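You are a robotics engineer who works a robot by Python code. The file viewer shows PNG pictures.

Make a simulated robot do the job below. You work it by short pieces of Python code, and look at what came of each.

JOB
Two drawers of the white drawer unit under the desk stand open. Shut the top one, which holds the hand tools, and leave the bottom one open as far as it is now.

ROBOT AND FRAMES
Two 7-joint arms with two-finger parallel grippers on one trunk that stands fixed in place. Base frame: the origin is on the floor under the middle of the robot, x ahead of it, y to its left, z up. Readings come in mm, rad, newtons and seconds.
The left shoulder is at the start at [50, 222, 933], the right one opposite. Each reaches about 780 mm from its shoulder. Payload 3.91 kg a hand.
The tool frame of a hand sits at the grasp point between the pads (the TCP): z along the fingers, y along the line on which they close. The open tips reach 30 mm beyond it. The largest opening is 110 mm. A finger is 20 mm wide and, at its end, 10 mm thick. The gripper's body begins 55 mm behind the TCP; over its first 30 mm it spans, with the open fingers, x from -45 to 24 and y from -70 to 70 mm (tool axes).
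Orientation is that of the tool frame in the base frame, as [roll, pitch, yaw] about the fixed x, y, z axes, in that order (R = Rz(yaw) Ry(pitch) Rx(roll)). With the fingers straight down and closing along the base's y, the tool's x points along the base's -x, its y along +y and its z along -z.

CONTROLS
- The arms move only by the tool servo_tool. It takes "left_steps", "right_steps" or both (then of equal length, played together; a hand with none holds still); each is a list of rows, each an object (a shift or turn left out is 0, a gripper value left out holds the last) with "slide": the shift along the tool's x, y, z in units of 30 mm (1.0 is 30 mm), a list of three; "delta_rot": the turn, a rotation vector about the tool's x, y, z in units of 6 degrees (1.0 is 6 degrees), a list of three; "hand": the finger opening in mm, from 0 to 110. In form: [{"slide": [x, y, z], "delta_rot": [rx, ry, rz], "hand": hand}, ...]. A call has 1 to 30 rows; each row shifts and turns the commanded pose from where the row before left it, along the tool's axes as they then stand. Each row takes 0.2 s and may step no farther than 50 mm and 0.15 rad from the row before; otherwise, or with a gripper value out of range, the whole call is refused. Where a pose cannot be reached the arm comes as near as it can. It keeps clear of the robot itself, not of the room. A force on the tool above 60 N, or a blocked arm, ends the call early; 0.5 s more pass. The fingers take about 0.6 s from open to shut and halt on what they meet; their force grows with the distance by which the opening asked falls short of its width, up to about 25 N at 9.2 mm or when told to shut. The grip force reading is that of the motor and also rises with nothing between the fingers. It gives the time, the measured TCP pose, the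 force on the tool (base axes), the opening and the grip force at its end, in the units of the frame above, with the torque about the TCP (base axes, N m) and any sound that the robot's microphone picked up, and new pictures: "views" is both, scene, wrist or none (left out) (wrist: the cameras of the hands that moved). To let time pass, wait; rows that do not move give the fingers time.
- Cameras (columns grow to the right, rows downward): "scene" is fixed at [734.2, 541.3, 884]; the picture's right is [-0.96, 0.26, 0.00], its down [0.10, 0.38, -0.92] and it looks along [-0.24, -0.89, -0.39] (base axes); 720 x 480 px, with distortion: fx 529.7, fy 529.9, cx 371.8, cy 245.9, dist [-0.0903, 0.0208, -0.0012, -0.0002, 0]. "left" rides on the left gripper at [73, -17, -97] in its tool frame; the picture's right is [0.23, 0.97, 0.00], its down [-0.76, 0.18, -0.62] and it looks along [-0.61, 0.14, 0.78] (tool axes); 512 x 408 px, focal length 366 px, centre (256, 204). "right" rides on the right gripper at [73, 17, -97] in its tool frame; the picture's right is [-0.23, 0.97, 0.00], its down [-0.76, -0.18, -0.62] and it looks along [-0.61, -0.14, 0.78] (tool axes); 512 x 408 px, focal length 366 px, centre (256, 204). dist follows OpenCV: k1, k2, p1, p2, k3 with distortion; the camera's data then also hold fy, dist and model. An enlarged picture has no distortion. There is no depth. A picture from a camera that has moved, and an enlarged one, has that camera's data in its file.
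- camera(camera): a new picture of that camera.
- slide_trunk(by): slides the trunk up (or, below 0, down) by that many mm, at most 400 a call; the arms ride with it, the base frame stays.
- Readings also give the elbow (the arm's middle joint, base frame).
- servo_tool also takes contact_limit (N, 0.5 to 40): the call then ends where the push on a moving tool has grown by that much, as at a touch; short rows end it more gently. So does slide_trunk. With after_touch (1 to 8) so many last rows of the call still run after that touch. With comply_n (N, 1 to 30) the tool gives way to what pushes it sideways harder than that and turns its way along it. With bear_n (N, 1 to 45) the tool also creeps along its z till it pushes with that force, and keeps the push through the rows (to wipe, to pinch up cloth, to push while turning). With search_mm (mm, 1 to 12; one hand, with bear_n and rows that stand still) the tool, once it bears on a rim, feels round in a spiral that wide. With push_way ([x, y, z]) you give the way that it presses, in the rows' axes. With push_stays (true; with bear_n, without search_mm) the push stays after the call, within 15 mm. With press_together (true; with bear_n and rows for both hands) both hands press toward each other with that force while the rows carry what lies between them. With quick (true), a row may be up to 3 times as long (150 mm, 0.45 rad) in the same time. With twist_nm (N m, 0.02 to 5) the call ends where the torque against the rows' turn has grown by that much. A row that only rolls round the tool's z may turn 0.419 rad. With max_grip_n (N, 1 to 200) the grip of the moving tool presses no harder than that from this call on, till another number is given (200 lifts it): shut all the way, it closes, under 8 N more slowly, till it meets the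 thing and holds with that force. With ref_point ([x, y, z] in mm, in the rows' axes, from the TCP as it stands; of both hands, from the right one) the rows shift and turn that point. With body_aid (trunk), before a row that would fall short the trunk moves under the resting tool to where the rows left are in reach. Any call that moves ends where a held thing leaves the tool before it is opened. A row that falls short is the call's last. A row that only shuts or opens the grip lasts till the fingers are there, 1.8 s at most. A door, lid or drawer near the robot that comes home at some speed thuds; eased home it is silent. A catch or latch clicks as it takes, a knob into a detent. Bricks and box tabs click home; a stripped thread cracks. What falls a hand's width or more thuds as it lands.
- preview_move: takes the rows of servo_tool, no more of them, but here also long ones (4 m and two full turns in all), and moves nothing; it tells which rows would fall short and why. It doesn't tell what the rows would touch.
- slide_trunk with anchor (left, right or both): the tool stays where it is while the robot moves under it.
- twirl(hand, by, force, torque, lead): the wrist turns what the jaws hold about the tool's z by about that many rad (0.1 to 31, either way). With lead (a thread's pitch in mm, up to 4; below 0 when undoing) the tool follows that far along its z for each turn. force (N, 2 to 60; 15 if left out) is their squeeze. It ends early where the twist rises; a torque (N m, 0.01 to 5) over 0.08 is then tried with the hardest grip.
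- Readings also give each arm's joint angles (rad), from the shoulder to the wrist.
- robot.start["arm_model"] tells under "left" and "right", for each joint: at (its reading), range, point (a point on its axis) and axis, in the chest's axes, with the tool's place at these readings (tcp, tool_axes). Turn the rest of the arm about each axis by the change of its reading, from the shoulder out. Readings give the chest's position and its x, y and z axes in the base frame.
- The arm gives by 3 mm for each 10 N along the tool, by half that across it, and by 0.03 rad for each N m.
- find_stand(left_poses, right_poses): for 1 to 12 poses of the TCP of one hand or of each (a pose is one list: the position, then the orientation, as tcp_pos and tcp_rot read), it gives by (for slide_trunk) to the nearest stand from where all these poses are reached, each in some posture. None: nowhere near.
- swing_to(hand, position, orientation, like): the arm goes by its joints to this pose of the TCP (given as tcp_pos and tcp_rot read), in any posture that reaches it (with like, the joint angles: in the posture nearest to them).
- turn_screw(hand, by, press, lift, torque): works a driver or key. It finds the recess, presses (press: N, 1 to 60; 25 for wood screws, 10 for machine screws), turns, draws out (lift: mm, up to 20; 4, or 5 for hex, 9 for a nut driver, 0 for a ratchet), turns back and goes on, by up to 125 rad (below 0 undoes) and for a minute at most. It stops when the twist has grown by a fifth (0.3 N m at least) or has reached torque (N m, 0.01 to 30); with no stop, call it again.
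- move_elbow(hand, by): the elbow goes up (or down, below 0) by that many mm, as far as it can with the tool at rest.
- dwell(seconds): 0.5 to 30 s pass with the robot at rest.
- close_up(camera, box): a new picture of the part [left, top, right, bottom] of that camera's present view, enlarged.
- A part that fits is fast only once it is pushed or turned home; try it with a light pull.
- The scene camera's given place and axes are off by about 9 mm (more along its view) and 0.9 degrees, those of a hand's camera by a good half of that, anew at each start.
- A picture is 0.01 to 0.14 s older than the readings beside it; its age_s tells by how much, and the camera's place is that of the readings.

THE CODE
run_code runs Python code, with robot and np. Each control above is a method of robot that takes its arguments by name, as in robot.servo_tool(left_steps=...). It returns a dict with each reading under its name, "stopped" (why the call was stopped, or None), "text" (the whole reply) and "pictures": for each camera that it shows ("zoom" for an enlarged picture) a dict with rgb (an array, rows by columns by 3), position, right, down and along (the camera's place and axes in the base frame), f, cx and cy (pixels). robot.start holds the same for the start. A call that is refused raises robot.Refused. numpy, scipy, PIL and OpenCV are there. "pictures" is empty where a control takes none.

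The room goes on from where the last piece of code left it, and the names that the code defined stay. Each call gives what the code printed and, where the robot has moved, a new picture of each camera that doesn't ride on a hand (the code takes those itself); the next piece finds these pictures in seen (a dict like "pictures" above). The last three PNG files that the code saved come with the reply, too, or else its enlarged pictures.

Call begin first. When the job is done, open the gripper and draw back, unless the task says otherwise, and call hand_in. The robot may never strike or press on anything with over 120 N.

Request:
begin()

```text
The code runs in /workdir/runs/start0.
t: 0.0
left_tcp_pos: [403.4, -29.4, 799.9]
left_tcp_rot: [3.141, 0.001, -3.142]
left_ft_force: [-1.1, 0.0, 0.7]
left_ft_torque: [0.0, 0.0, 0.02]
left_width: 109.9
left_gripper_force: 0.0
left_joint angles: [1.333, 0.077, -1.107, 1.6, 1.323, -2.011, 1.412]
left_elbow: [341.2, 227.6, 871.1]
right_tcp_pos: [287.1, -339.2, 725.7]
right_tcp_rot: [-3.14, -0.002, -3.14]
right_ft_force: [0.5, 0.8, 0.2]
right_ft_torque: [0.0, -0.01, 0.02]
right_width: 110.0
right_gripper_force: 0.0
right_joint angles: [0.012, 1.754, -0.176, 2.342, 1.59, -1.326, 0.75]
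right_elbow: [70.2, -515.5, 983.5]
trunk travel left (down, up): [-175.0, 307.0]
chest position: [0.3, -0.2, 932.4]
chest axes: [[1.0, -0.0002, 0.0], [0.0002, 1.0, 0.0], [0.0, 0.0, 1.0]]
at 0 s; pictures: scene
```

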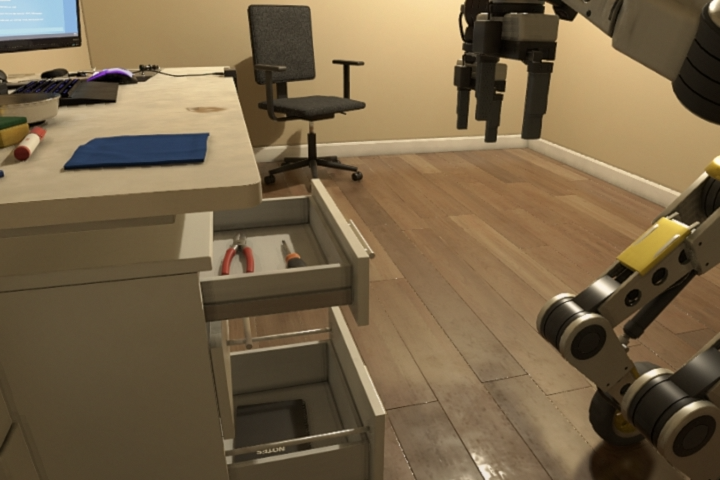

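```python
from PIL import Image
print(robot.start.keys())
print(robot.start['arm_model'])
for c in ['left','right']:
    r=robot.camera(camera=c)
    p=r['pictures'][c]
    print({k:v for k,v in p.items() if k!='rgb'})
    Image.fromarray(p['rgb']).save(f'{c}.png')
p=robot.start['pictures']['scene']
print({k:v for k,v in p.items() if k!='rgb'})
Image.fromarray(p['rgb']).resize((1440,960),Image.LANCZOS).save('scene0.png')
```

```text
dict_keys(['stopped', 'text', 't', 'left_tcp_pos', 'left_tcp_rot', 'left_ft_force', 'left_ft_torque', 'left_width', 'left_gripper_force', 'left_joint angles', 'left_elbow', 'right_tcp_pos', 'right_tcp_rot', 'right_ft_force', 'right_ft_torque', 'right_width', 'right_gripper_force', 'right_joint angles', 'right_elbow', 'trunk travel left (down, up)', 'chest position', 'chest axes', 'pictures', 'arm_model'])
{'left': {'at': [1.33326, 0.0761, -1.10724, 1.60012, 1.32261, -2.0101, 1.41215], 'range': [[-1.15192, 2.96706], [-0.40143, 2.56563], [-2.56563, 2.56563], [0.03491, 2.51327], [-2.86234, 2.86234], [-2.00713, 2.00713], [-3.00197, 3.00197]], 'point': [[50.0, 157.8, 0.0], [50.0, 222.2, 0.0], [136.5, 229.0, -20.9], [341.8, 227.0, -61.5], [374.5, 145.6, -26.7], [402.4, -29.4, 56.6], [402.4, -29.4, 1.6]], 'axis': [[0.0, -1.0, 0.0], [0.2353, 0.0, 0.9719], [-0.9691, -0.076, 0.2346], [-0.1775, -0.4458, -0.8774], [-0.1427, 0.8937, -0.4253], [-0.9875, -0.1578, -0.0001], [-0.0001, 0.0, 1.0]], 'slides': [False, False, False, False, False, False, False], 'tcp': [402.4, -29.4, -133.4], 'tool_axes': [[-1.0, 0.0003, -0.0001], [0.0003, 1.0, 0.0], [0.0001, 0.0, -1.0]]}, 'right': {'at': [0.01134, 1.75475, -0.1761, 2.34206, 1.58947, -1.32628, 0.74997], 'range': [[-1.15192, 2.96706], [-0.40143, 2.56563], [-2.56563, 2.56563], [0.03491, 2.51327], [-2.86234, 2.86234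], [-2.00713, 2.00713], [-3.00197, 3.00197]], 'point': [[50.0, -157.8, 0.0], [50.0, -222.2, 0.0], [49.8, -310.0, 16.3], [69.1, -515.5, 51.2], [148.2, -469.0, 29.2], [287.0, -339.3, -18.4], [287.0, -339.3, -73.4]], 'axis': [[0.0, -1.0, 0.0], [-0.9999, 0.0, -0.0114], [-0.0021, -0.9831, 0.1829], [0.1641, 0.1801, 0.9699], [0.7088, 0.6623, -0.2429], [0.6829, -0.7306, 0.0008], [-0.0001, -0.0011, -1.0]], 'slides': [False, False, False, False, False, False, False], 'tcp': [286.9, -339.5, -208.4], 'tool_axes': [[-1.0, -0.0018, 0.0001], [-0.0018, 1.0, -0.0011], [-0.0001, -0.0011, -1.0]]}}
{'position': array([328.5, -47.2, 895.5]), 'right': array([-0.2267,  0.974 , -0.    ]), 'down': array([0.7605, 0.1771, 0.6247]), 'along': array([ 0.6085,  0.1416, -0.7809]), 'f': 365.9, 'cx': 256.0, 'cy': 204.0, 'age_s': 0.13}
{'position': array([ 213.6, -321.5,  820.7]), 'right': array([ 0.2244,  0.9745, -0.0017]), 'down': array([ 0.7628, -0.1746,  0.6226]), 'along': array([ 0.6065, -0.141 , -0.7825]), 'f': 365.9, 'cx': 256.0, 'cy': 204.0, 'age_s': 0.097}
{'position': array([734.2, 541.3, 884. ]), 'right': array([-0.9648,  0.263 ,  0.    ]), 'down': array([ 0.103 ,  0.3778, -0.9201]), 'along': array([-0.242 , -0.8878, -0.3916]), 'f': 529.7, 'cx': 371.8, 'cy': 245.9, 'fy': 529.9, 'dist': array([-0.0903,  0.0208, -0.0012, -0.0002,  0.    ]), 'model': 'radial', 'age_s': 0.103}
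at 0 s; pictures: left.png, right.png, scene0.png
```

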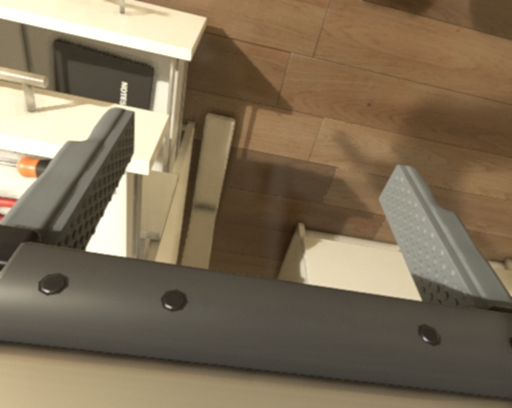

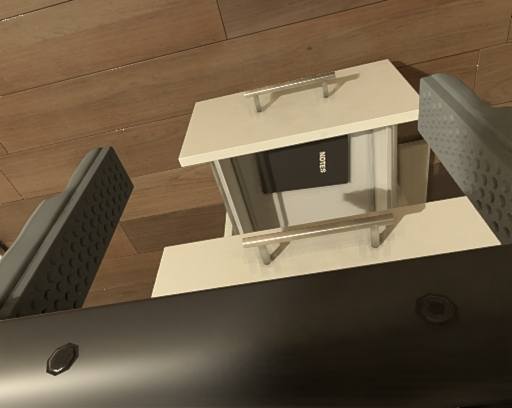

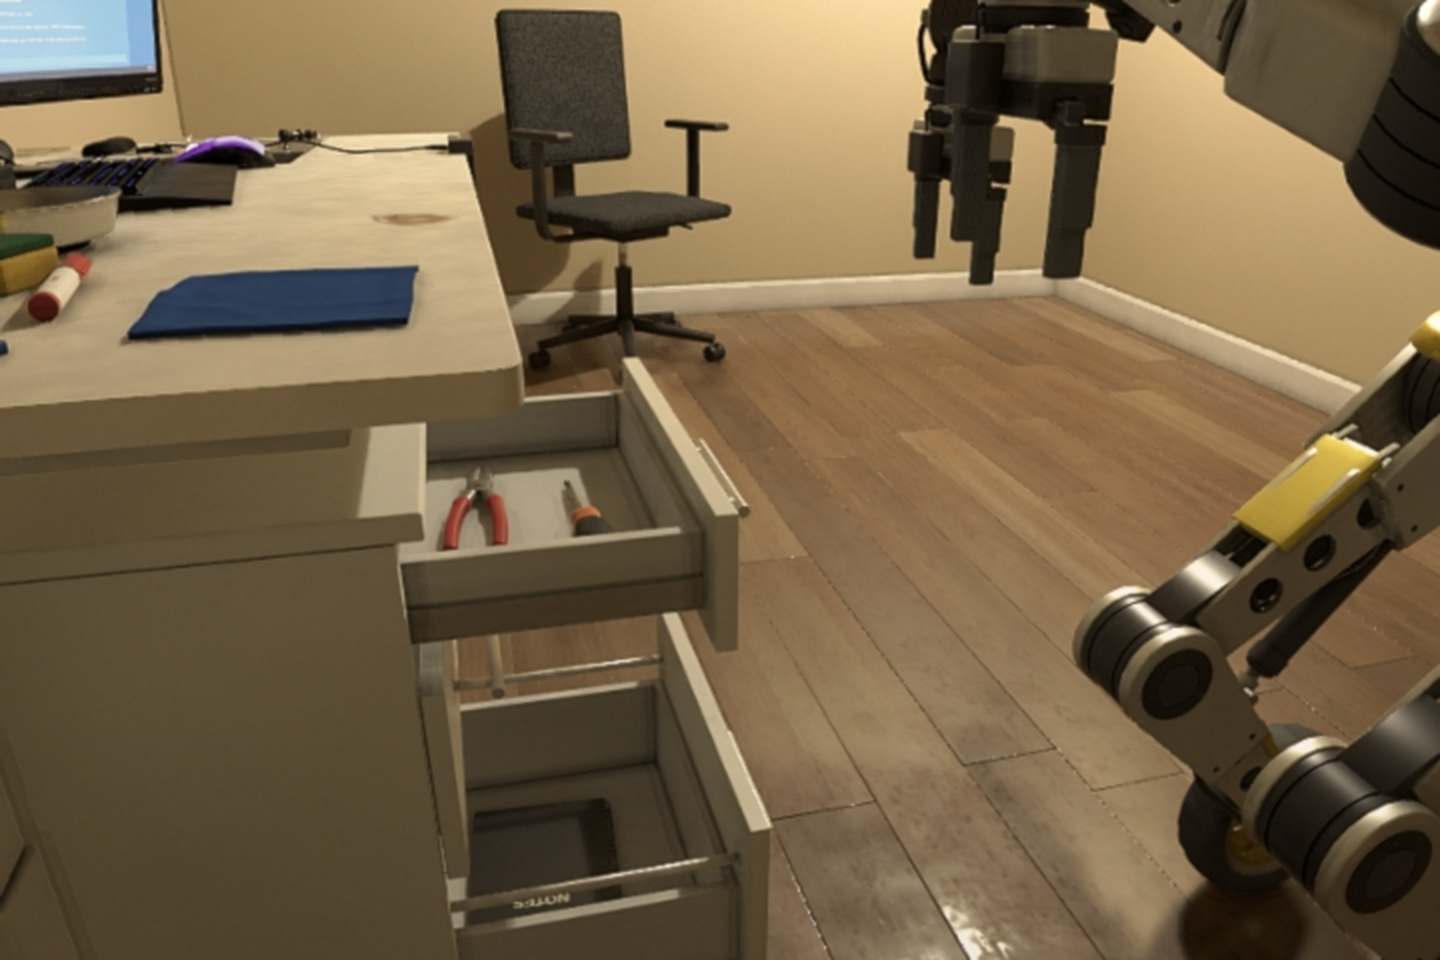

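```python
import cv2
from scipy.spatial.transform import Rotation as Rot
np.set_printoptions(precision=3,suppress=True)
def ray(p,u,v):
    if 'dist' in p and p['dist'] is not None:
        K=np.array([[p['f'],0,p['cx']],[0,p.get('fy',p['f']),p['cy']],[0,0,1]])
        x,y=cv2.undistortPoints(np.array([[[u,v]]],float),K,np.array(p['dist'],float))[0,0]
    else:
        x=(u-p['cx'])/p['f'];y=(v-p['cy'])/p['f']
    d=np.array(p['along'])+x*np.array(p['right'])+y*np.array(p['down'])
    return np.array(p['position'],float),d/np.linalg.norm(d)
def tri(*obs):
    A=np.zeros((3,3));b=np.zeros(3);rs=[ray(*o) for o in obs]
    for o,d in rs:
        M=np.eye(3)-np.outer(d,d);A+=M;b+=M@o
    X=np.linalg.solve(A,b)
    return X,[float(np.linalg.norm(np.cross(X-o,d))) for o,d in rs]
def proj(p,X):
    q=np.array(X,float)-p['position'];c=np.array([q@p['right'],q@p['down'],q@p['along']])
    K=np.array([[p['f'],0,p['cx']],[0,p.get('fy',p['f']),p['cy']],[0,0,1]])
    d=np.array(p['dist'],float) if 'dist' in p else np.zeros(5)
    return cv2.projectPoints(c.reshape(1,3),np.zeros(3),np.zeros(3),K,d)[0].ravel()
def onplane(p,u,v,ax,val):
    o,d=ray(p,u,v);return o+d*(val-o[ax])/d[ax]
S0=robot.start['pictures']['scene']
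L0=robot.camera(camera='left')['pictures']['left']
R0=robot.camera(camera='right')['pictures']['right']
Z1=robot.close_up(camera='scene',box=[180,160,420,340])['pictures']['zoom']
Z2=robot.close_up(camera='scene',box=[180,300,420,480])['pictures']['zoom']
Z3=robot.close_up(camera='right',box=[130,40,510,320])['pictures']['zoom']
for n,z in [('z1',Z1),('z2',Z2),('z3',Z3)]:
    Image.fromarray(z['rgb']).save(n+'.png');print(z['rgb'].shape,{k:v for k,v in z.items() if k!='rgb'})
```

```text
(482, 720, 3) {'position': array([734.2, 541.3, 884. ]), 'right': array([-0.965,  0.263,  0.   ]), 'down': array([ 0.103,  0.378, -0.92 ]), 'along': array([-0.242, -0.888, -0.392]), 'f': 1399.2, 'cx': 553.2, 'cy': 229.6, 'age_s': 0.103}
(482, 720, 3) {'position': array([734.2, 541.3, 884. ]), 'right': array([-0.965,  0.263,  0.   ]), 'down': array([ 0.103,  0.378, -0.92 ]), 'along': array([-0.242, -0.888, -0.392]), 'f': 1364.6, 'cx': 551.2, 'cy': -139.8, 'age_s': 0.103}
(408, 512, 3) {'position': array([ 213.6, -321.5,  820.7]), 'right': array([ 0.224,  0.975, -0.002]), 'down': array([ 0.763, -0.175,  0.623]), 'along': array([ 0.607, -0.141, -0.782]), 'f': 493.0, 'cx': 169.8, 'cy': 236.3, 'age_s': 0.097}
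at 0 s; pictures: z1.png, z2.png, z3.png
```

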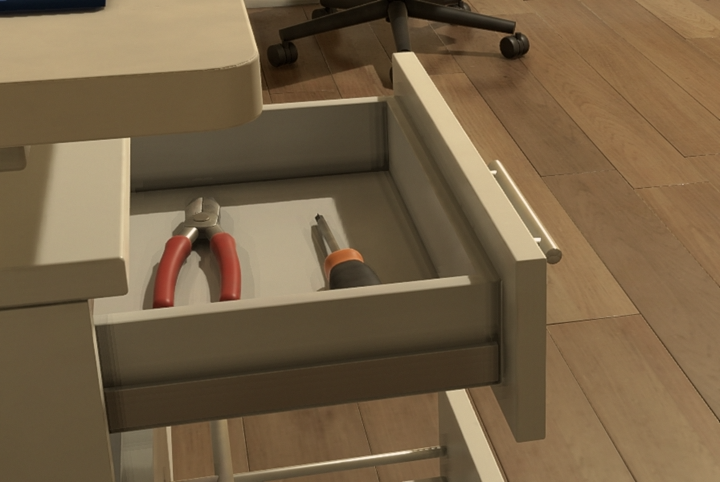

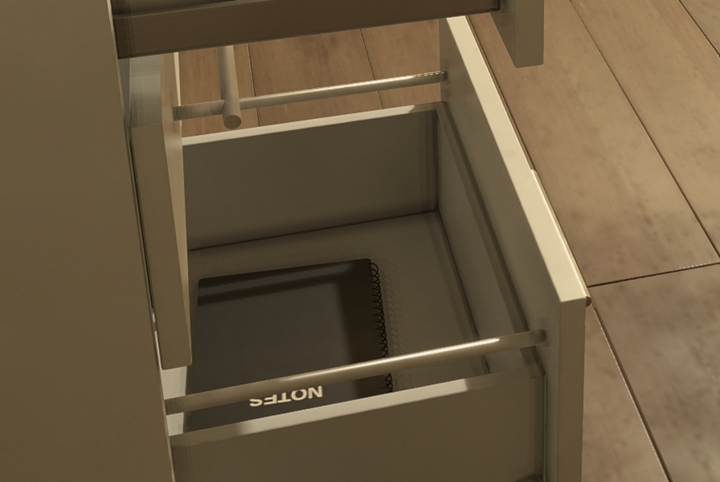

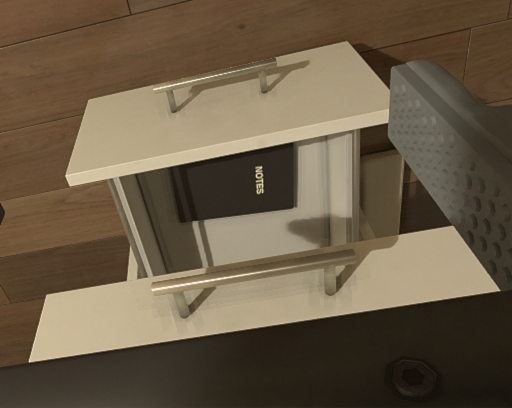

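```python
print('top handle far',tri((Z1,494,163),(Z3,152,289)))
print('top handle near',tri((Z1,554,256),(Z3,355,256)))
print('top handle near',tri((Z1,554,256),(Z3,355,256),(L0,47,83)))
print('top front near top outer',tri((Z1,546,259),(L0,150,167)))
print('top front near top inner',tri((Z1,517,261),(L0,148,175)))
print('top front near bot outer',tri((Z1,545,438),(L0,169,115)))
print('bot front near top outer',tri((Z2,586,297),(L0,192,52)))
print('bot front far top outer',tri((Z2,464,15),(Z3,66,176)))
for nm,u,v in [('top far top outer',414,52),('top far top inner',393,54),('near top outer',546,259),('near top inner',517,261)]:
    for z in [600,620,640]:
        print(nm,z,onplane(Z1,u,v,2,z))
```

```text
top handle far (array([ 514.286, -409.64 ,  515.874]), [8.854897361038303, 8.854897361038114])
top handle near (array([ 514.286, -236.457,  516.072]), [8.889617861748452, 8.889617861748363])
top handle near (array([ 515.717, -233.378,  515.235]), [9.92269650927989, 8.479737884267628, 3.61986916727721])
top front near top outer (array([ 557.691, -109.059,  577.658]), [3.925439292700638, 3.9254392927005948])
top front near top inner (array([ 571.562, -111.845,  575.741]), [5.555459244395015, 5.555459244395062])
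top front near bot outer (array([ 555.284, -112.163,  464.513]), [6.338651612868869, 6.338651612868954])
bot front near top outer (array([ 527.569, -110.344,  290.682]), [6.633744384827279, 6.6337443848273345])
bot front far top outer (array([ 520.702, -535.47 ,  261.433]), [3.4886783200831255, 3.488678320083049])
top far top outer 600 [ 569.791 -452.779  600.   ]
top far top outer 620 [ 581.369 -382.774  620.   ]
top far top outer 640 [ 592.947 -312.768  640.   ]
top far top inner 600 [ 585.618 -451.549  600.   ]
top far top inner 620 [ 596.082 -381.63   620.   ]
top far top inner 640 [ 606.545 -311.711  640.   ]
near top outer 600 [571.878 -67.716 600.   ]
near top outer 620 [583.309 -24.828 620.   ]
near top outer 640 [594.74  18.06 640.  ]
near top inner 600 [586.273 -69.157 600.   ]
near top inner 620 [596.691 -26.167 620.   ]
near top inner 640 [607.108  16.823 640.   ]
at 0 s; pictures: none, as the robot has not moved
```

```python
state={'r':robot.start}
def Rm(rpy): return Rot.from_euler('xyz',rpy).as_matrix()
def rpy(R): return Rot.from_matrix(R).as_euler('xyz')
def cur(h):
    r=state['r'];return np.array(r[h+'_tcp_pos'],float),Rm(r[h+'_tcp_rot'])
def rows_to(h,P,R=None,step=25,rstep=0.1,hand=None,start=None):
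    p0,R0_=cur(h) if start is None else start
    if R is None:R=R0_
    P=np.array(P,float)
    rv=Rot.from_matrix(R0_.T@R).as_rotvec()
    n=max(1,int(np.ceil(max(np.linalg.norm(P-p0)/step,np.linalg.norm(rv)/rstep))))
    rows=[];Rc=R0_
    for i in range(n):
        row={'slide':list(map(float,Rc.T@(P-p0)/n/30)),'delta_rot':list(map(float,rv/n/np.radians(6)))}
        if hand is not None:row['hand']=hand
        rows.append(row);Rc=Rc@Rot.from_rotvec(rv/n).as_matrix()
    return rows
def show(r,h='right'):
    print('stopped',r['stopped'],'pos',r[h+'_tcp_pos'],'rot',r[h+'_tcp_rot'],'F',r[h+'_ft_force'],'w',r[h+'_width'],'q',r[h+'_joint angles'],'elbow',r[h+'_elbow'],'chest',r['chest position'])
def move(h,P,R=None,step=25,rstep=0.1,hand=None,**kw):
    rows=rows_to(h,P,R,step,rstep,hand)
    r=robot.servo_tool(**{h+'_steps':rows},**kw);state['r']=r;show(r,h);return r
def Rp(deg,up=False):
    # fingers pitched forward from straight down by deg; camera below/behind (or on top)
    a=np.radians(deg);z=np.array([np.sin(a),0,-np.cos(a)]);y=np.array([0,-1. if up else 1.,0]);return np.column_stack([np.cross(y,z),y,z])
for deg in [45,60,75,90]:
  for up in [False,True]:
    poses=[[x,-322,545]+list(rpy(Rp(deg,up))) for x in [450,600,750]]
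    r=robot.find_stand(right_poses=poses);print(deg,up,r['text'])
for y in [0,60,100,150]:
    print('knee',y,onplane(S0,538,325,1,y))
print(onplane(S0,260,183,2,720),onplane(S0,232,68,2,720))
```

```text
45 False by: None
45 True by: None
60 False by: None
60 True by: None
75 False by: None
75 True by: None
solution.py:74: UserWarning: Gimbal lock detected. Setting third angle to zero since it is not possible to uniquely determine all angles.
90 False by: None
90 True by: None
knee 0 [348.347   0.    499.586]
knee 60 [391.117  60.    542.196]
knee 100 [419.63  100.    570.603]
knee 150 [455.271 150.    606.111]
[705.314 -33.825 720.   ] [  695.275 -1741.002   720.   ]
at 0 s; pictures: scene
```

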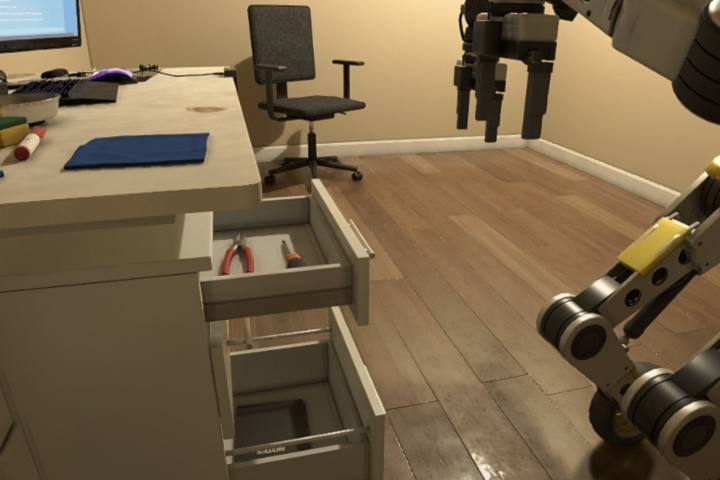

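```python
import warnings;warnings.filterwarnings('ignore')
for deg in [30,45,60,75,89]:
  for up in [False,True]:
    out=[]
    for x in [450,520,600,680,720,750]:
        poses=[[x,-322,545]+list(rpy(Rp(deg,up)))]
        r=robot.find_stand(right_poses=poses);out.append(r.get('by'))
    print(deg,up,out)
print(r)
for nm,u,v in [('cab top front near corner',126,257),('cab side front',92,300)]:
    print(nm,onplane(Z1,u,v,1,-108))
```

```text
30 False [0.0, 0.0, -100.0, None, None, None]
30 True [0.0, 0.0, -100.0, None, None, None]
45 False [0.0, 0.0, -100.0, -100.0, None, None]
45 True [0.0, 0.0, -100.0, -100.0, None, None]
60 False [0.0, 0.0, -100.0, -100.0, -100.0, None]
60 True [0.0, 0.0, -100.0, -100.0, -100.0, None]
75 False [0.0, 0.0, -100.0, -100.0, -100.0, None]
75 True [0.0, 0.0, -100.0, -100.0, -100.0, None]
89 False [0.0, -100.0, -100.0, -100.0, None, None]
89 True [0.0, -100.0, -100.0, -100.0, None, None]
{'stopped': None, 'text': 'by: None', 'by': None, 'pictures': {}}
cab top front near corner [ 771.093 -108.     607.155]
cab side front [ 789.378 -108.     586.427]
at 0 s; pictures: scene
```

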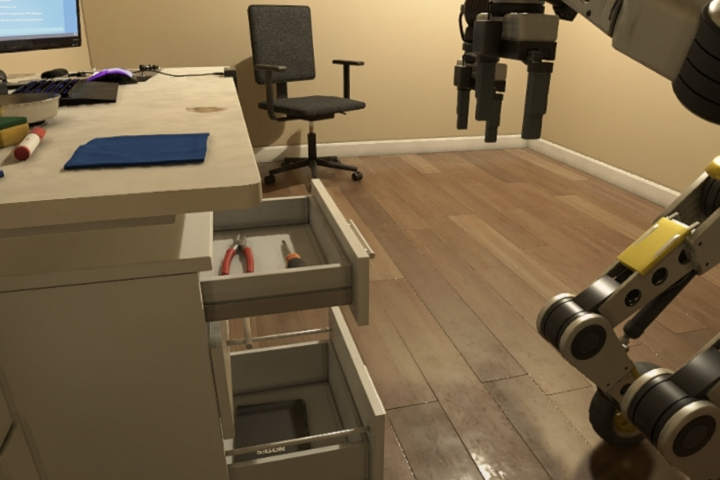

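```python
rows=rows_to('right',[400,-322,780],Rp(30),hand=110)
print(robot.preview_move(right_steps=rows)['text'])
r=move('right',[400,-322,780],Rp(30),hand=110,views='wrist')
R1=r['pictures']['right'];Image.fromarray(R1['rgb']).resize((1024,816),Image.LANCZOS).save('r1.png')
```

```text
every row is in reach
stopped None pos [400.1, -321.9, 780.0] rot [-3.14, 0.526, -3.139] F [0.1, 1.2, 0.0] w 110.0 q [-0.29, 1.841, 0.229, 2.311, 1.279, -1.005, 0.965] elbow [93.3, -506.8, 1004.6] chest [0.6, -0.5, 929.4]
at 2 s; pictures: scene, r1.png
```

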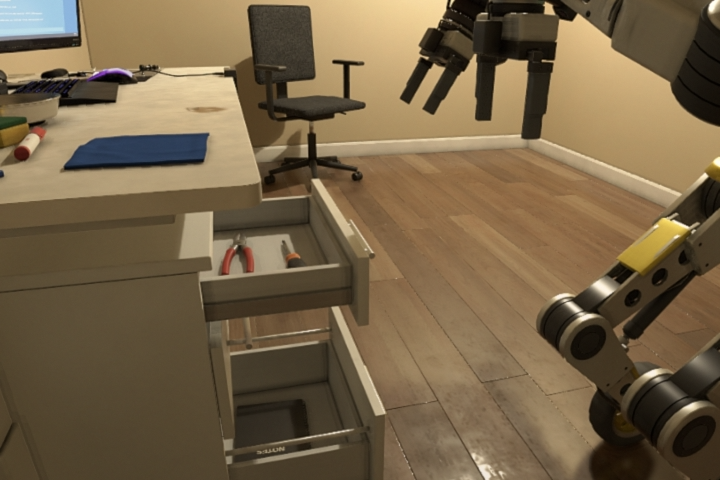

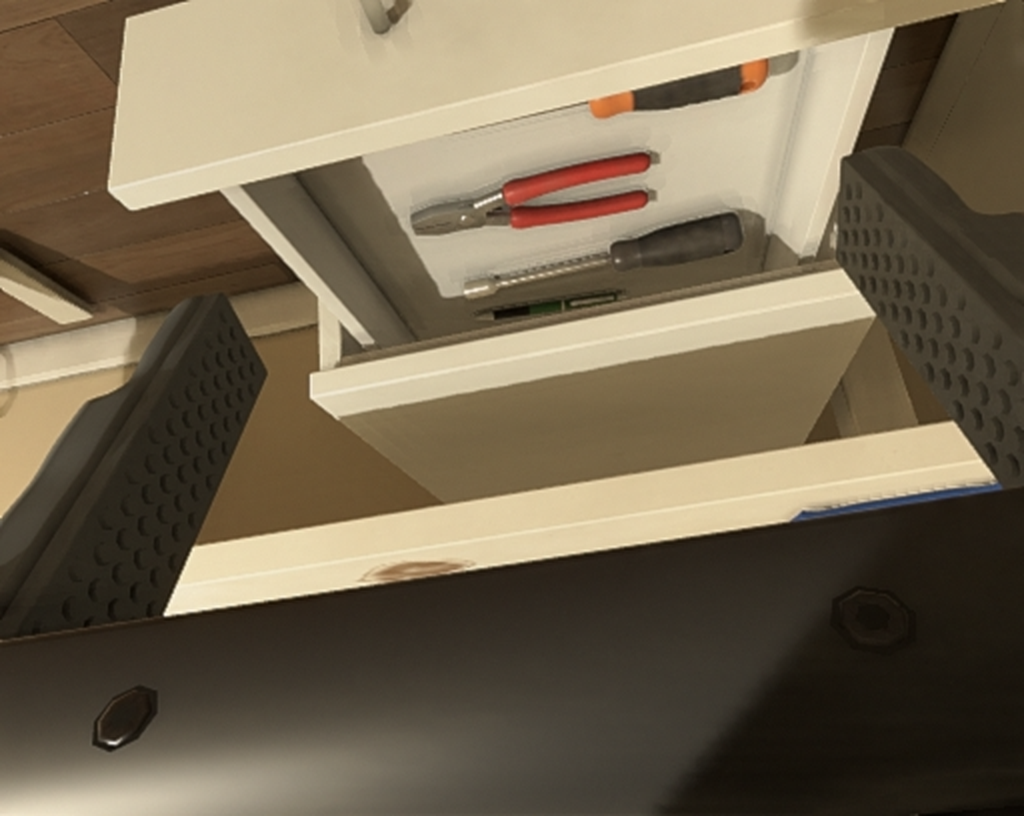

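```python
rows=rows_to('left',[380,60,880])
print(robot.preview_move(left_steps=rows)['text'])
r=move('left',[380,60,880])
r=robot.slide_trunk(by=-80);state['r']=r;show(r);show(r,'left');print(r['trunk travel left (down, up)'])
R2=robot.camera(camera='right')['pictures']['right'];Image.fromarray(R2['rgb']).resize((1024,816),Image.LANCZOS).save('r2.png')
```

```text
every row is in reach
stopped None pos [378.2, 61.4, 879.6] rot [3.141, 0.001, -3.142] F [0.5, 0.3, 1.0] w 109.9 q [1.56, 0.386, -1.114, 1.827, 1.684, -2.012, 1.464] elbow [331.5, 317.5, 943.3] chest [-0.9, 0.3, 938.9]
stopped None pos [399.8, -322.9, 698.7] rot [3.141, 0.528, -3.141] F [0.1, 0.3, -1.1] w 110.0 q [-0.321, 1.831, 0.232, 2.311, 1.246, -0.995, 0.977] elbow [94.9, -510.2, 931.0] chest [0.9, 0.4, 858.1]
stopped None pos [379.4, 62.3, 801.3] rot [3.141, 0.001, -3.142] F [0.1, -0.1, 0.4] w 109.9 q [1.564, 0.384, -1.112, 1.826, 1.686, -2.014, 1.464] elbow [332.9, 317.9, 863.7] chest [0.9, 0.4, 858.1]
[-100.0, 382.0]
at 5 s; pictures: scene, r2.png
```

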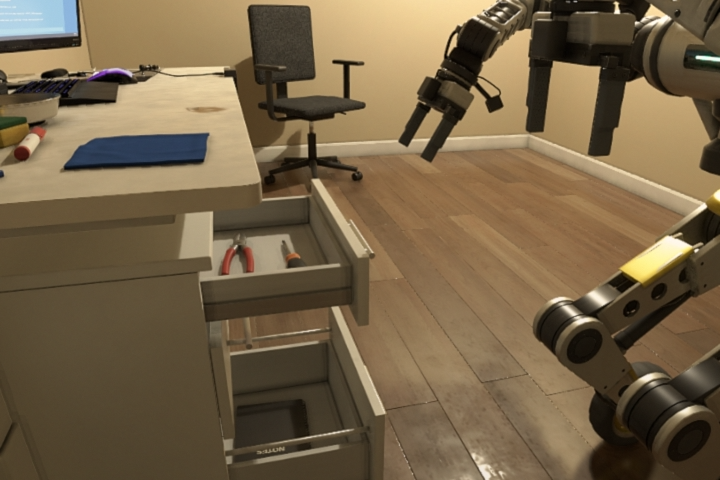

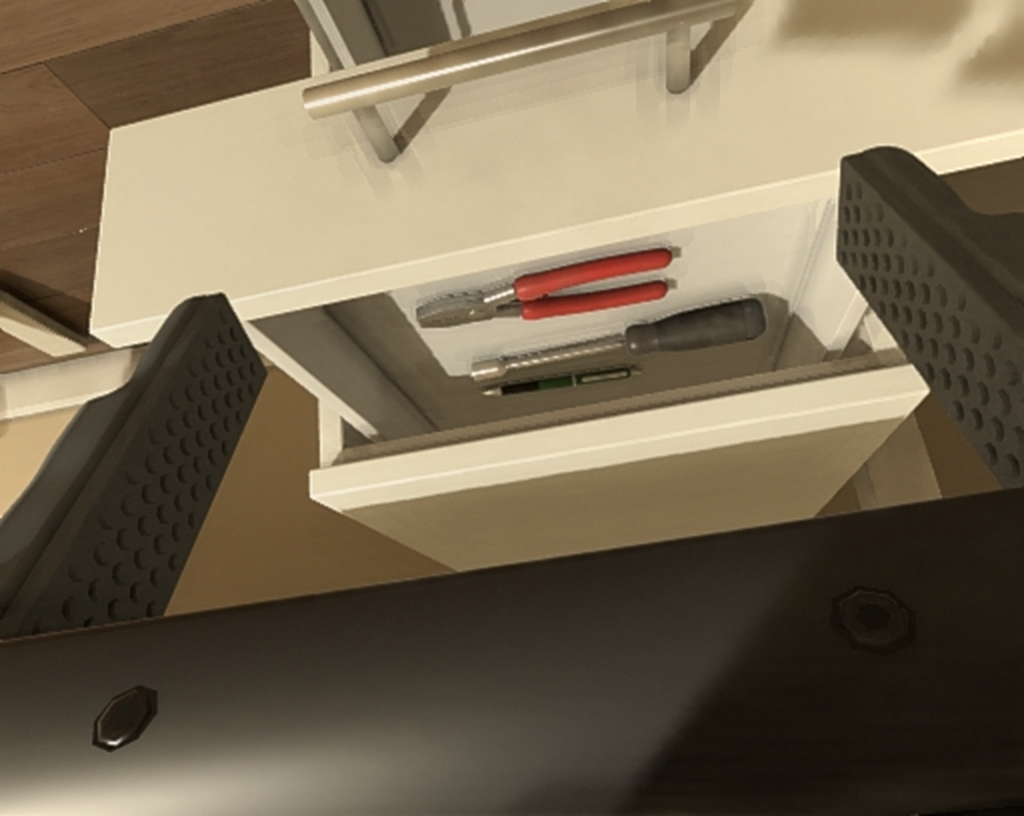

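```python
print('far bottom corner',tri((Z3,47,294),(R1,126/2,17/2),(R2,111/2,128/2)))
print('far top outer',tri((R1,108/2,188/2),(R2,90/2,333/2)))
print('far post base',tri((Z3,185,313),(R1,381/2,24/2),(R2,388/2,151/2)))
print('near post base',tri((Z3,331,290),(R2,679/2,84/2)))
print('handle far end',tri((Z3,152,289),(R2,306/2,104/2)))
print('cab top far corner top',tri((R1,311/2,398/2),(R2,311/2,497/2)))
print('cab top far corner bot',tri((R1,311/2,374/2),(R2,310/2,471/2)))
r=robot.slide_trunk(by=-70);state['r']=r;show(r);show(r,'left');print(r['trunk travel left (down, up)'])
R3=robot.camera(camera='right')['pictures']['right'];Image.fromarray(R3['rgb']).resize((1024,816),Image.LANCZOS).save('r3.png')
```

```text
far bottom corner (array([ 532.198, -523.271,  465.141]), [1.6512880644096923, 0.3111701410528544, 1.821594548969793])
far top outer (array([ 535.366, -525.479,  574.985]), [0.6074160660097047, 0.6074160660097315])
far post base (array([ 528.386, -381.417,  523.535]), [1.729040535644395, 0.5427519425893638, 2.1298259873565946])
near post base (array([ 463.676, -270.277,  584.328]), [1.7081303637897962, 1.7081303637899576])
handle far end (array([ 486.124, -399.682,  531.424]), [1.633229591310244, 1.633229591310288])
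cab top far corner top (array([ 772.1  , -534.779,  590.872]), [1.1863381925080583, 1.1863381925080507])
cab top far corner bot (array([ 768.144, -533.039,  572.376]), [1.5122993885503664, 1.5122993885502773])
stopped None pos [400.2, -321.2, 629.5] rot [3.141, 0.528, -3.141] F [0.2, 0.0, 0.4] w 110.0 q [-0.333, 1.827, 0.243, 2.311, 1.241, -0.997, 0.979] elbow [97.0, -508.9, 862.7] chest [-0.6, 1.0, 791.0]
stopped None pos [380.1, 60.4, 731.2] rot [3.141, 0.001, -3.142] F [1.1, 0.3, -0.4] w 109.9 q [1.56, 0.386, -1.114, 1.827, 1.684, -2.011, 1.464] elbow [329.4, 317.8, 797.7] chest [-0.6, 1.0, 791.0]
[-30.0, 452.0]
at 6 s; pictures: scene, r3.png
```

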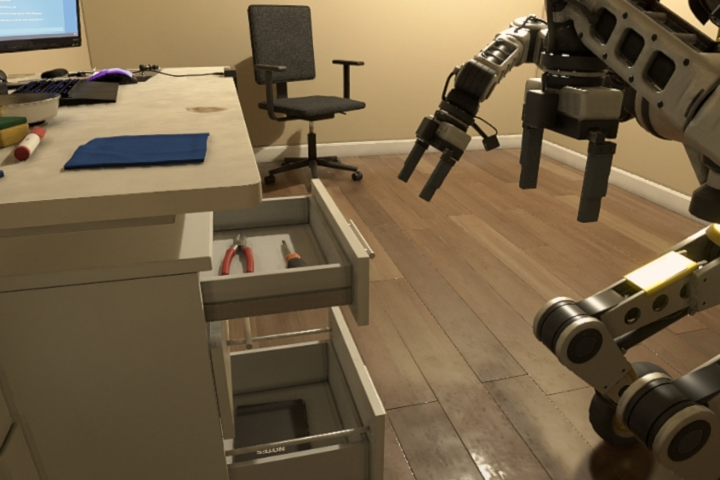

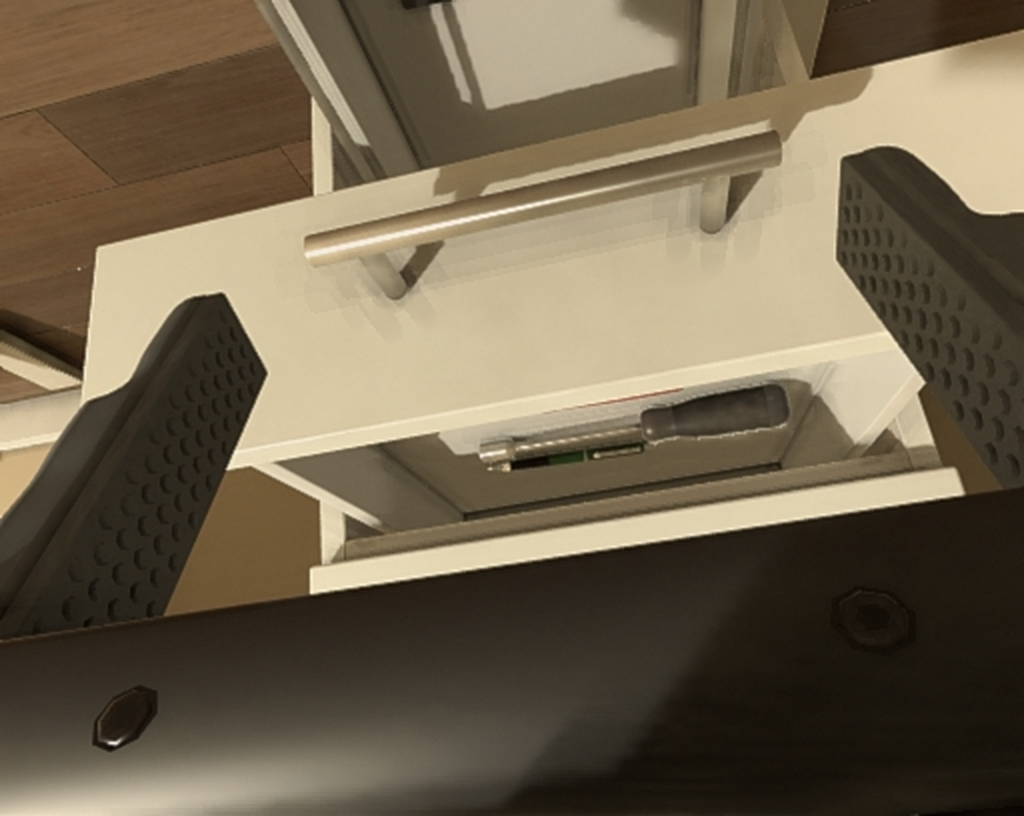

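```python
print('far bottom corner',tri((R1,126/2,17/2),(R2,111/2,128/2),(R3,97/2,247/2)))
print('far post base',tri((R1,381/2,24/2),(R2,388/2,151/2),(R3,396/2,289/2)))
print('near post base',tri((R2,679/2,84/2),(R3,712/2,224/2)))
print('handle far end',tri((R2,306/2,104/2),(R3,307/2,251/2)))
print('cab top far corner bot',tri((R1,311/2,374/2),(R2,310/2,471/2),(R3,310/2,568/2)))
for u,v in [(230,455),(560,391),(880,331)]:
    print('top edge',onplane(R3,u/2,v/2,0,545))
print(onplane(R3,779/2,148/2,0,508))
for deg in [65,75]:
    Rg=Rp(deg);zz=Rg[:,2]
    A=np.array([480,-320,552])-30*zz;B=np.array([785,-320,552])-30*zz
    rows=rows_to('right',A,Rg,step=40,rstep=0.14)+rows_to('right',B,Rg,step=25,start=(A,Rg))
    print(deg,len(rows),robot.preview_move(right_steps=rows)['text'])
```

```text
far bottom corner (array([ 534.552, -526.148,  460.679]), [0.947467574806918, 0.6895848063199161, 0.5958850237470862])
far post base (array([ 533.029, -383.577,  517.308]), [1.1979908596096192, 0.7273064014504734, 0.6851313703884362])
near post base (array([ 532.618, -258.025,  518.453]), [0.5650653596683681, 0.5650653596685756])
handle far end (array([ 496.504, -404.916,  517.691]), [0.010587060017731709, 0.01058706001775942])
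cab top far corner bot (array([ 763.781, -531.798,  574.259]), [2.2677715021951266, 0.87377211757662, 1.5072603053515061])
top edge [ 545.    -462.609  570.701]
top edge [ 545.    -325.896  569.316]
top edge [ 545.    -209.271  568.92 ]
[ 508.    -235.1    509.881]
65 18 right hand would fall short: row 13, 14, 15, 16, 17, 18 (row 13: joint 1, 2 at its end (1 is at the shoulder); short by 10.0 mm and 0.0 rad; another posture of the arm reaches the last pose; with body_aid the robot looks for a place from which the rows are in reach)
75 19 right hand would fall short: row 12, 13, 14, 15, 16, 17, 18, 19 (row 12: joint 1, 2 at its end (1 is at the shoulder); short by 12.0 mm and 0.0 rad; another posture of the arm reaches the last pose; with body_aid the robot looks for a place from which the rows are in reach)
at 6 s; pictures: scene
```

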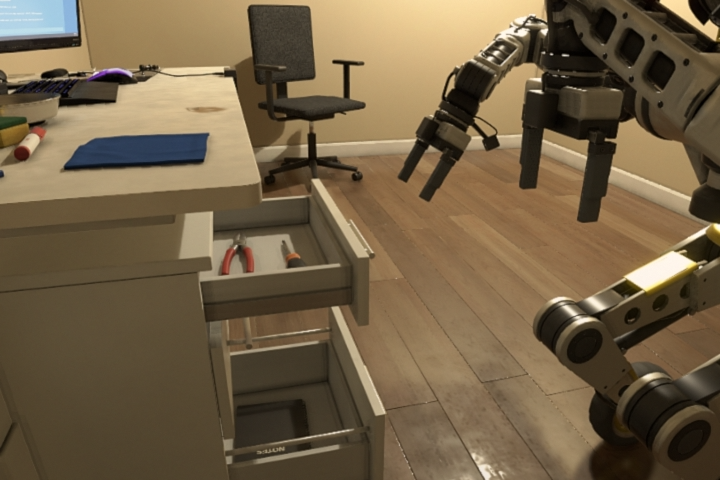

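```python
r=robot.move_elbow(hand='right',by=-150);state['r']=r;show(r)
for deg in [65,75]:
    Rg=Rp(deg);zz=Rg[:,2]
    A=np.array([470,-320,547])-30*zz;B=np.array([785,-320,547])-30*zz
    rows=rows_to('right',A,Rg,step=40,rstep=0.14)+rows_to('right',B,Rg,step=25,start=(A,Rg))
    print(deg,len(rows),robot.preview_move(right_steps=rows)['text'])
```

```text
stopped None pos [400.0, -321.5, 629.0] rot [-3.14, 0.526, -3.139] F [-0.8, 0.0, 0.4] w 110.0 q [-0.787, 1.674, 0.798, 2.311, 1.225, -1.178, 0.902] elbow [92.7, -517.3, 807.0] chest [1.3, 0.5, 783.4]
65 18 right hand would fall short: row 13, 14, 15, 16, 17, 18 (row 13: joint 1, 2 at its end (1 is at the shoulder); short by 5.0 mm and 0.0 rad; another posture of the arm reaches the last pose; with body_aid the robot looks for a place from which the rows are in reach)
75 19 right hand would fall short: row 13, 14, 15, 16, 17, 18, 19 (row 13: joint 1, 2 at its end (1 is at the shoulder); short by 25.0 mm and 0.0 rad; another posture of the arm reaches the last pose; with body_aid the robot looks for a place from which the rows are in reach)
at 8 s; pictures: scene
```

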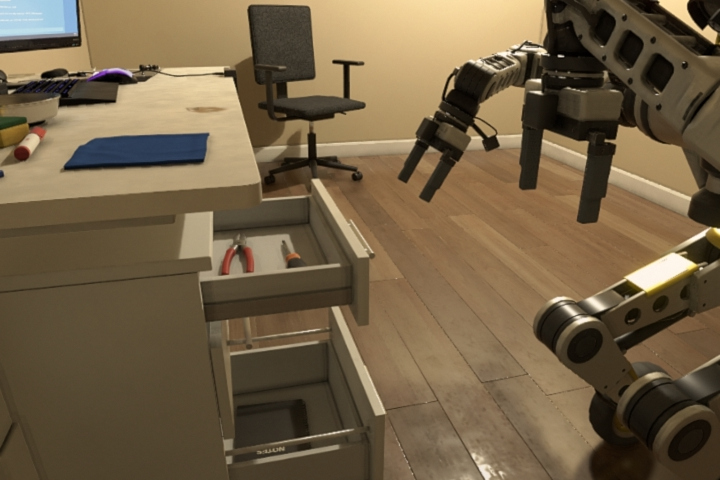

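```python
from scipy.optimize import least_squares
AM=robot.start['arm_model']['right']
def fk(q,chest,full=False):
    R=np.eye(3);t=np.zeros(3);pts=[]
    for i in range(7):
        p=np.array(AM['point'][i]);a=np.array(AM['axis'][i]);a/=np.linalg.norm(a)
        pts.append(R@p+t+chest)
        Ri=Rot.from_rotvec(a*(q[i]-AM['at'][i])).as_matrix()
        t=t+R@(p-Ri@p);R=R@Ri
    P=R@np.array(AM['tcp'])+t+chest;Rt=R@np.array(AM['tool_axes']).T
    return (P,Rt,pts) if full else (P,Rt)
chest=np.array(state['r']['chest position']);qn=np.array(state['r']['right_joint angles'])
print(fk(qn,chest),cur('right'))
lo,hi=np.array(AM['range']).T
def ik(P,R,q0,w=0.5):
    def f(q):
        p,r=fk(q,chest);return np.r_[p-P,300*Rot.from_matrix(r@R.T).as_rotvec(),w*(q-q0)]
    s=least_squares(f,np.clip(q0,lo+.06,hi-.06),bounds=(lo+.05,hi-.05));return s.x,np.linalg.norm(s.fun[:6])
Rg=Rp(70);zz=Rg[:,2]
rng=np.random.default_rng(0)
A=np.array([480,-320,547])-30*zz
for k in range(14):
    q,e=ik(A,Rg,rng.uniform(lo,hi)*0.6+0.4*np.array([0,.6,0,2,0,0,0]))
    if e>1: continue
    q1=q.copy();em=0
    for x in np.arange(500,790,20):
        q1,e1=ik(np.array([x,-320,547])-30*zz,Rg,q1);em=max(em,e1)
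    print(q,fk(q,chest,True)[2][3],'->',q1,round(em,1))
```

```text
(array([ 400.778, -320.966,  629.719]), array([[-0.865, -0.001,  0.502],
       [-0.   ,  1.   ,  0.001],
       [-0.502,  0.   , -0.865]])) (array([ 400. , -321.5,  629. ]), array([[-0.865, -0.002,  0.502],
       [-0.002,  1.   , -0.   ],
       [-0.502, -0.001, -0.865]]))
[ 1.025  1.434 -1.658  2.24   2.759  0.847 -1.298] [ 102.078 -513.853  750.525] -> [ 1.581  0.44  -2.469  0.8    2.778  0.263 -0.428] 7.8
[ 0.086 -0.351  0.639  2.24   0.48  -1.166 -0.789] [  91.52  -130.403  502.229] -> [ 0.938 -0.033  0.571  0.801  0.24  -0.556 -0.764] 0.0
[-0.23   1.122 -0.207  2.24  -0.149 -0.727  1.241] [  40.055 -488.039  649.429] -> [ 1.019  0.492 -0.874  0.801  0.467 -0.322  0.516] 0.0
[-0.285  0.825 -0.004  2.24   0.066 -0.714  0.775] [  13.658 -440.382  583.971] -> [ 0.949  0.424 -0.621  0.801  0.483 -0.366  0.265] 0.0
[-0.207  0.279  0.249  2.24   0.384 -0.849 -0.019] [  11.627 -308.47   500.721] -> [ 0.872  0.218 -0.061  0.801  0.416 -0.467 -0.242] 0.0
[ 0.035 -0.282  0.579  2.24   0.484 -1.126 -0.705] [  78.113 -149.23   495.235] -> [ 0.922 -0.006  0.497  0.801  0.263 -0.548 -0.706] 0.0
[-0.276  0.96  -0.081  2.24  -0.033 -0.711  0.987] [  23.552 -464.569  612.357] -> [ 0.981  0.46  -0.743  0.801  0.479 -0.344  0.384] 0.0
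[ 0.499  1.419 -1.097  2.24  -0.35  -0.818  1.744] [  89.324 -513.241  732.702] -> [ 1.192  0.565 -1.366  0.801  0.325 -0.253  1.083] 0.0
[-0.054 -0.131  0.469  2.24  -2.662  1.043  2.616] [  53.163 -191.644  486.578] -> [ 0.872  0.194 -0.002  0.8   -2.739  0.477  2.849] 1.6
[-0.258  0.516  0.142  2.24   0.27  -0.768  0.307] [   4.719 -371.099  529.39 ] -> [ 0.891  0.316 -0.306  0.801  0.46  -0.423 -0.027] 0.0
at 8 s; pictures: none, as the robot has not moved
```

```python
A0=np.array([450,-320,620])-30*zz
qt,e=ik(A0,Rg,np.array([-0.276,0.96,-0.081,2.24,-0.033,-0.711,0.987]));print(qt,e)
for s in np.linspace(0,1,11):
    P,R,pts=fk(qn+(qt-qn)*s,chest,True);print(round(s,1),P+30*R[:,2],R[:,2],pts[3])
```

```text
[-0.435  1.077  0.221  2.463  0.192 -0.86   0.959] 0.0014293798318585316
0.0 [ 415.849 -320.943  603.779] [ 0.502  0.001 -0.865] [  92.934 -516.32   805.215]
0.1 [ 421.57  -332.568  602.151] [ 0.562 -0.015 -0.827] [  80.111 -518.508  792.623]
0.2 [ 426.409 -341.708  600.897] [ 0.618 -0.028 -0.786] [  68.109 -519.541  779.097]
0.3 [ 430.567 -348.226  600.088] [ 0.67  -0.037 -0.742] [  57.028 -519.406  764.734]
0.4 [ 434.218 -352.04   599.838] [ 0.718 -0.043 -0.694] [  46.955 -518.098  749.643]
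0.5 [ 437.501 -353.121  600.3  ] [ 0.764 -0.045 -0.644] [  37.968 -515.616  733.941]
0.6 [ 440.51  -351.49   601.653] [ 0.806 -0.043 -0.59 ] [  30.135 -511.963  717.752]
0.7 [ 443.294 -347.221  604.095] [ 0.845 -0.037 -0.533] [  23.509 -507.151  701.205]
0.8 [ 445.848 -340.432  607.833] [ 0.881 -0.028 -0.473] [  18.132 -501.194  684.438]
0.9 [ 448.118 -331.289  613.071] [ 0.912 -0.015 -0.409] [  14.034 -494.114  667.587]
1.0 [ 450.001 -319.999  619.999] [ 0.94  -0.    -0.342] [  11.23  -485.936  650.794]
at 8 s; pictures: none, as the robot has not moved
```

```python
r=robot.servo_tool(right_steps=[{'hand':0}]);state['r']=r
r=robot.swing_to(hand='right',position=list(map(float,A0)),orientation=list(map(float,rpy(Rg))),like=list(map(float,qt)));state['r']=r;show(r)
A=np.array([490,-320,547])-30*zz;B=np.array([785,-320,547])-30*zz
rows=rows_to('right',A,Rg,step=25)+rows_to('right',B,Rg,step=20,start=(A,Rg))
print(len(rows),robot.preview_move(right_steps=rows)['text'])
```

```text
stopped None pos [421.7, -319.6, 630.3] rot [-3.138, 1.225, -3.141] F [0.4, -0.9, 0.4] w 0.1 q [-0.468, 1.171, 0.206, 2.457, 0.126, -0.846, 1.094] elbow [18.8, -495.6, 672.6] chest [0.1, 1.1, 785.6]
19 every row is in reach
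at 11 s; pictures: scene
```

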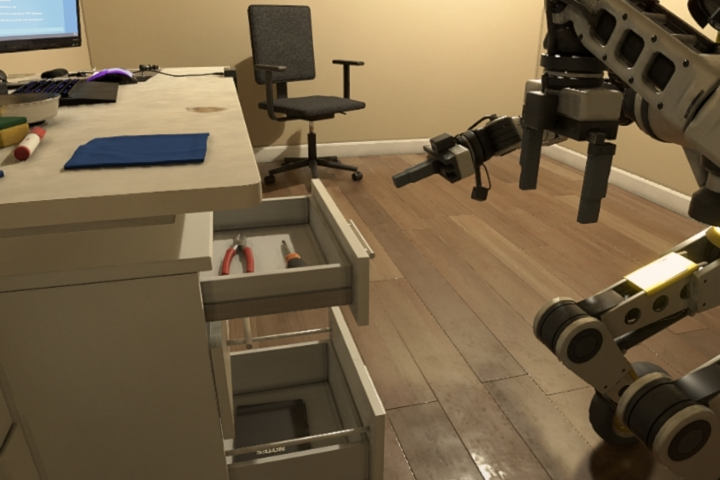

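```python
def tipP(x,z=548,y=-320): return np.array([x,y,z])-30*zz
r=move('right',tipP(475,552),Rg,step=15)
r=move('right',tipP(510,549),Rg,step=5,contact_limit=4,views='wrist')
Image.fromarray(r['pictures']['right']['rgb']).resize((1024,816),Image.LANCZOS).save('r4.png')
z=robot.close_up(camera='scene',box=[280,160,520,320])['pictures']['zoom'];Image.fromarray(z['rgb']).save('z.png')
```

```text
stopped None pos [447.2, -319.8, 561.5] rot [-3.137, 1.223, -3.139] F [0.0, -0.5, 0.1] w 0.1 q [-0.288, 1.009, -0.093, 2.26, -0.065, -0.724, 1.058] elbow [21.7, -473.8, 628.0] chest [0.1, 1.1, 785.6]
stopped None pos [482.2, -319.7, 560.5] rot [-3.139, 1.219, -3.134] F [0.6, -0.1, -0.5] w 0.1 q [-0.089, 0.984, -0.218, 2.145, 0.007, -0.714, 0.991] elbow [56.2, -464.8, 615.9] chest [0.1, 1.1, 785.6]
at 14 s; pictures: scene, r4.png, z.png
```

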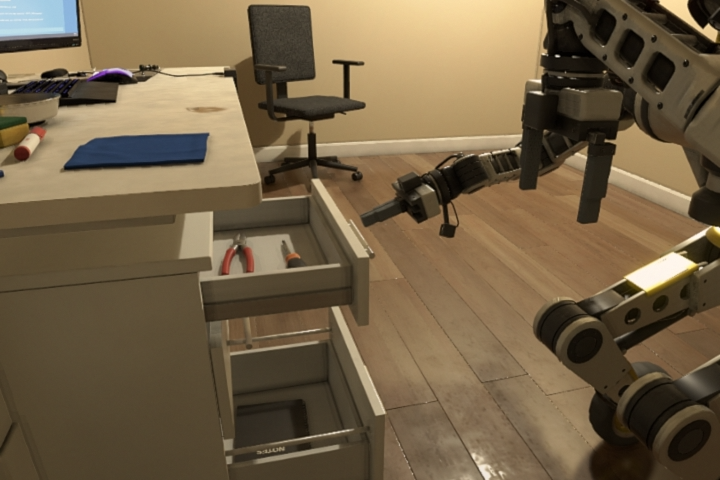

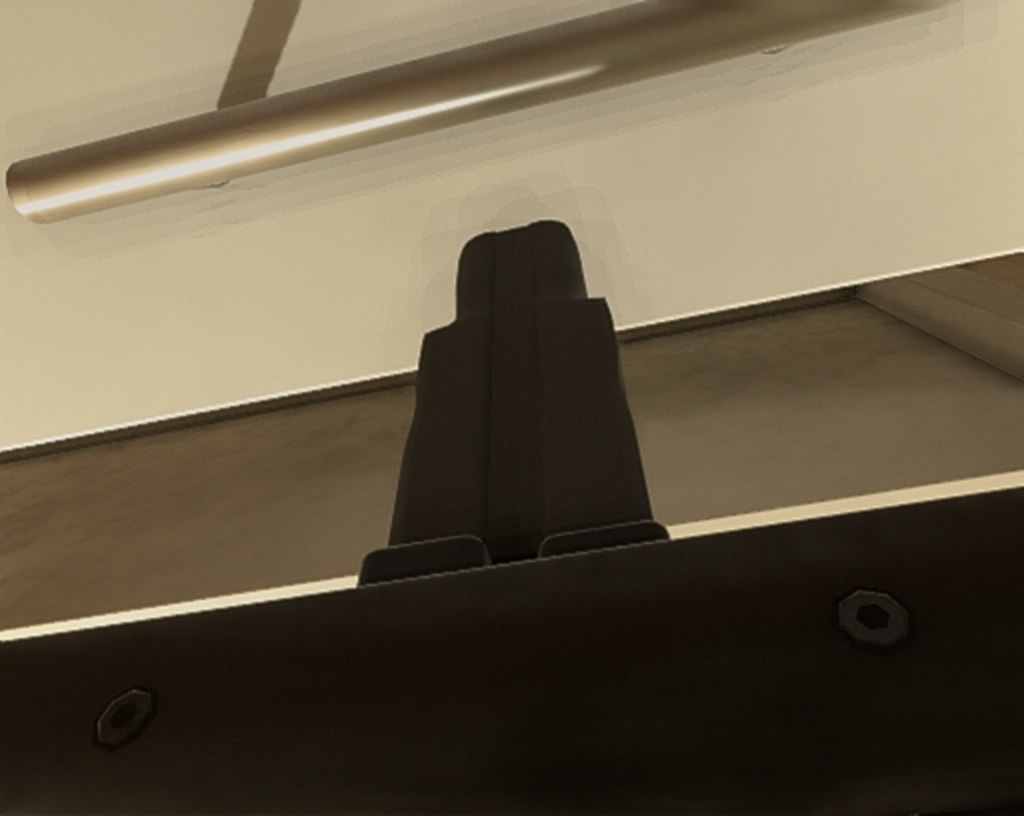

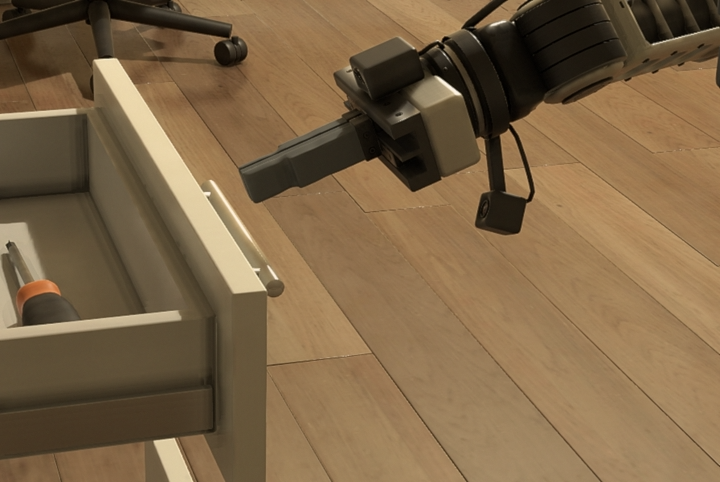

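```python
r=move('right',tipP(630,547),Rg,step=5,contact_limit=18,views='wrist');print(r['text'])
Image.fromarray(r['pictures']['right']['rgb']).save('r4.png')
z=robot.close_up(camera='scene',box=[180,160,420,340])['pictures']['zoom'];Image.fromarray(z['rgb']).save('z.png')
```

```text
stopped None pos [600.9, -320.1, 556.1] rot [3.136, 1.22, 3.137] F [-2.5, -0.7, 1.4] w 0.1 q [0.433, 0.798, -0.504, 1.696, 0.166, -0.651, 0.778] elbow [154.4, -430.6, 599.0] chest [1.0, 0.6, 782.9]
t: 19.5
left_tcp_pos: [380.1, 60.4, 730.7]
left_tcp_rot: [3.141, 0.001, -3.142]
left_ft_force: [-0.9, -0.3, -0.3]
left_ft_torque: [0.01, -0.01, -0.01]
left_width: 109.9
left_gripper_force: 0.0
left_joint angles: [1.578, 0.384, -1.115, 1.819, 1.698, -2.012, 1.464]
left_elbow: [331.2, 316.4, 795.3]
right_tcp_pos: [600.9, -320.1, 556.1]
right_tcp_rot: [3.136, 1.22, 3.137]
right_ft_force: [-2.5, -0.7, 1.4]
right_ft_torque: [-0.01, -0.06, -0.03]
right_width: 0.1
right_gripper_force: 18.7
right_joint angles: [0.433, 0.798, -0.504, 1.696, 0.166, -0.651, 0.778]
right_elbow: [154.4, -430.6, 599.0]
right joints allow a turn about the tool's z of: [2.094, -5.411]
trunk travel left (down, up): [-25.0, 458.0]
chest position: [1.0, 0.6, 782.9]
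chest axes: [[1.0, 0.0, 0.0002], [0.0, 1.0, 0.0], [-0.0002, 0.0, 1.0]]
at 19 s; pictures: scene, r4.png, z.png
```

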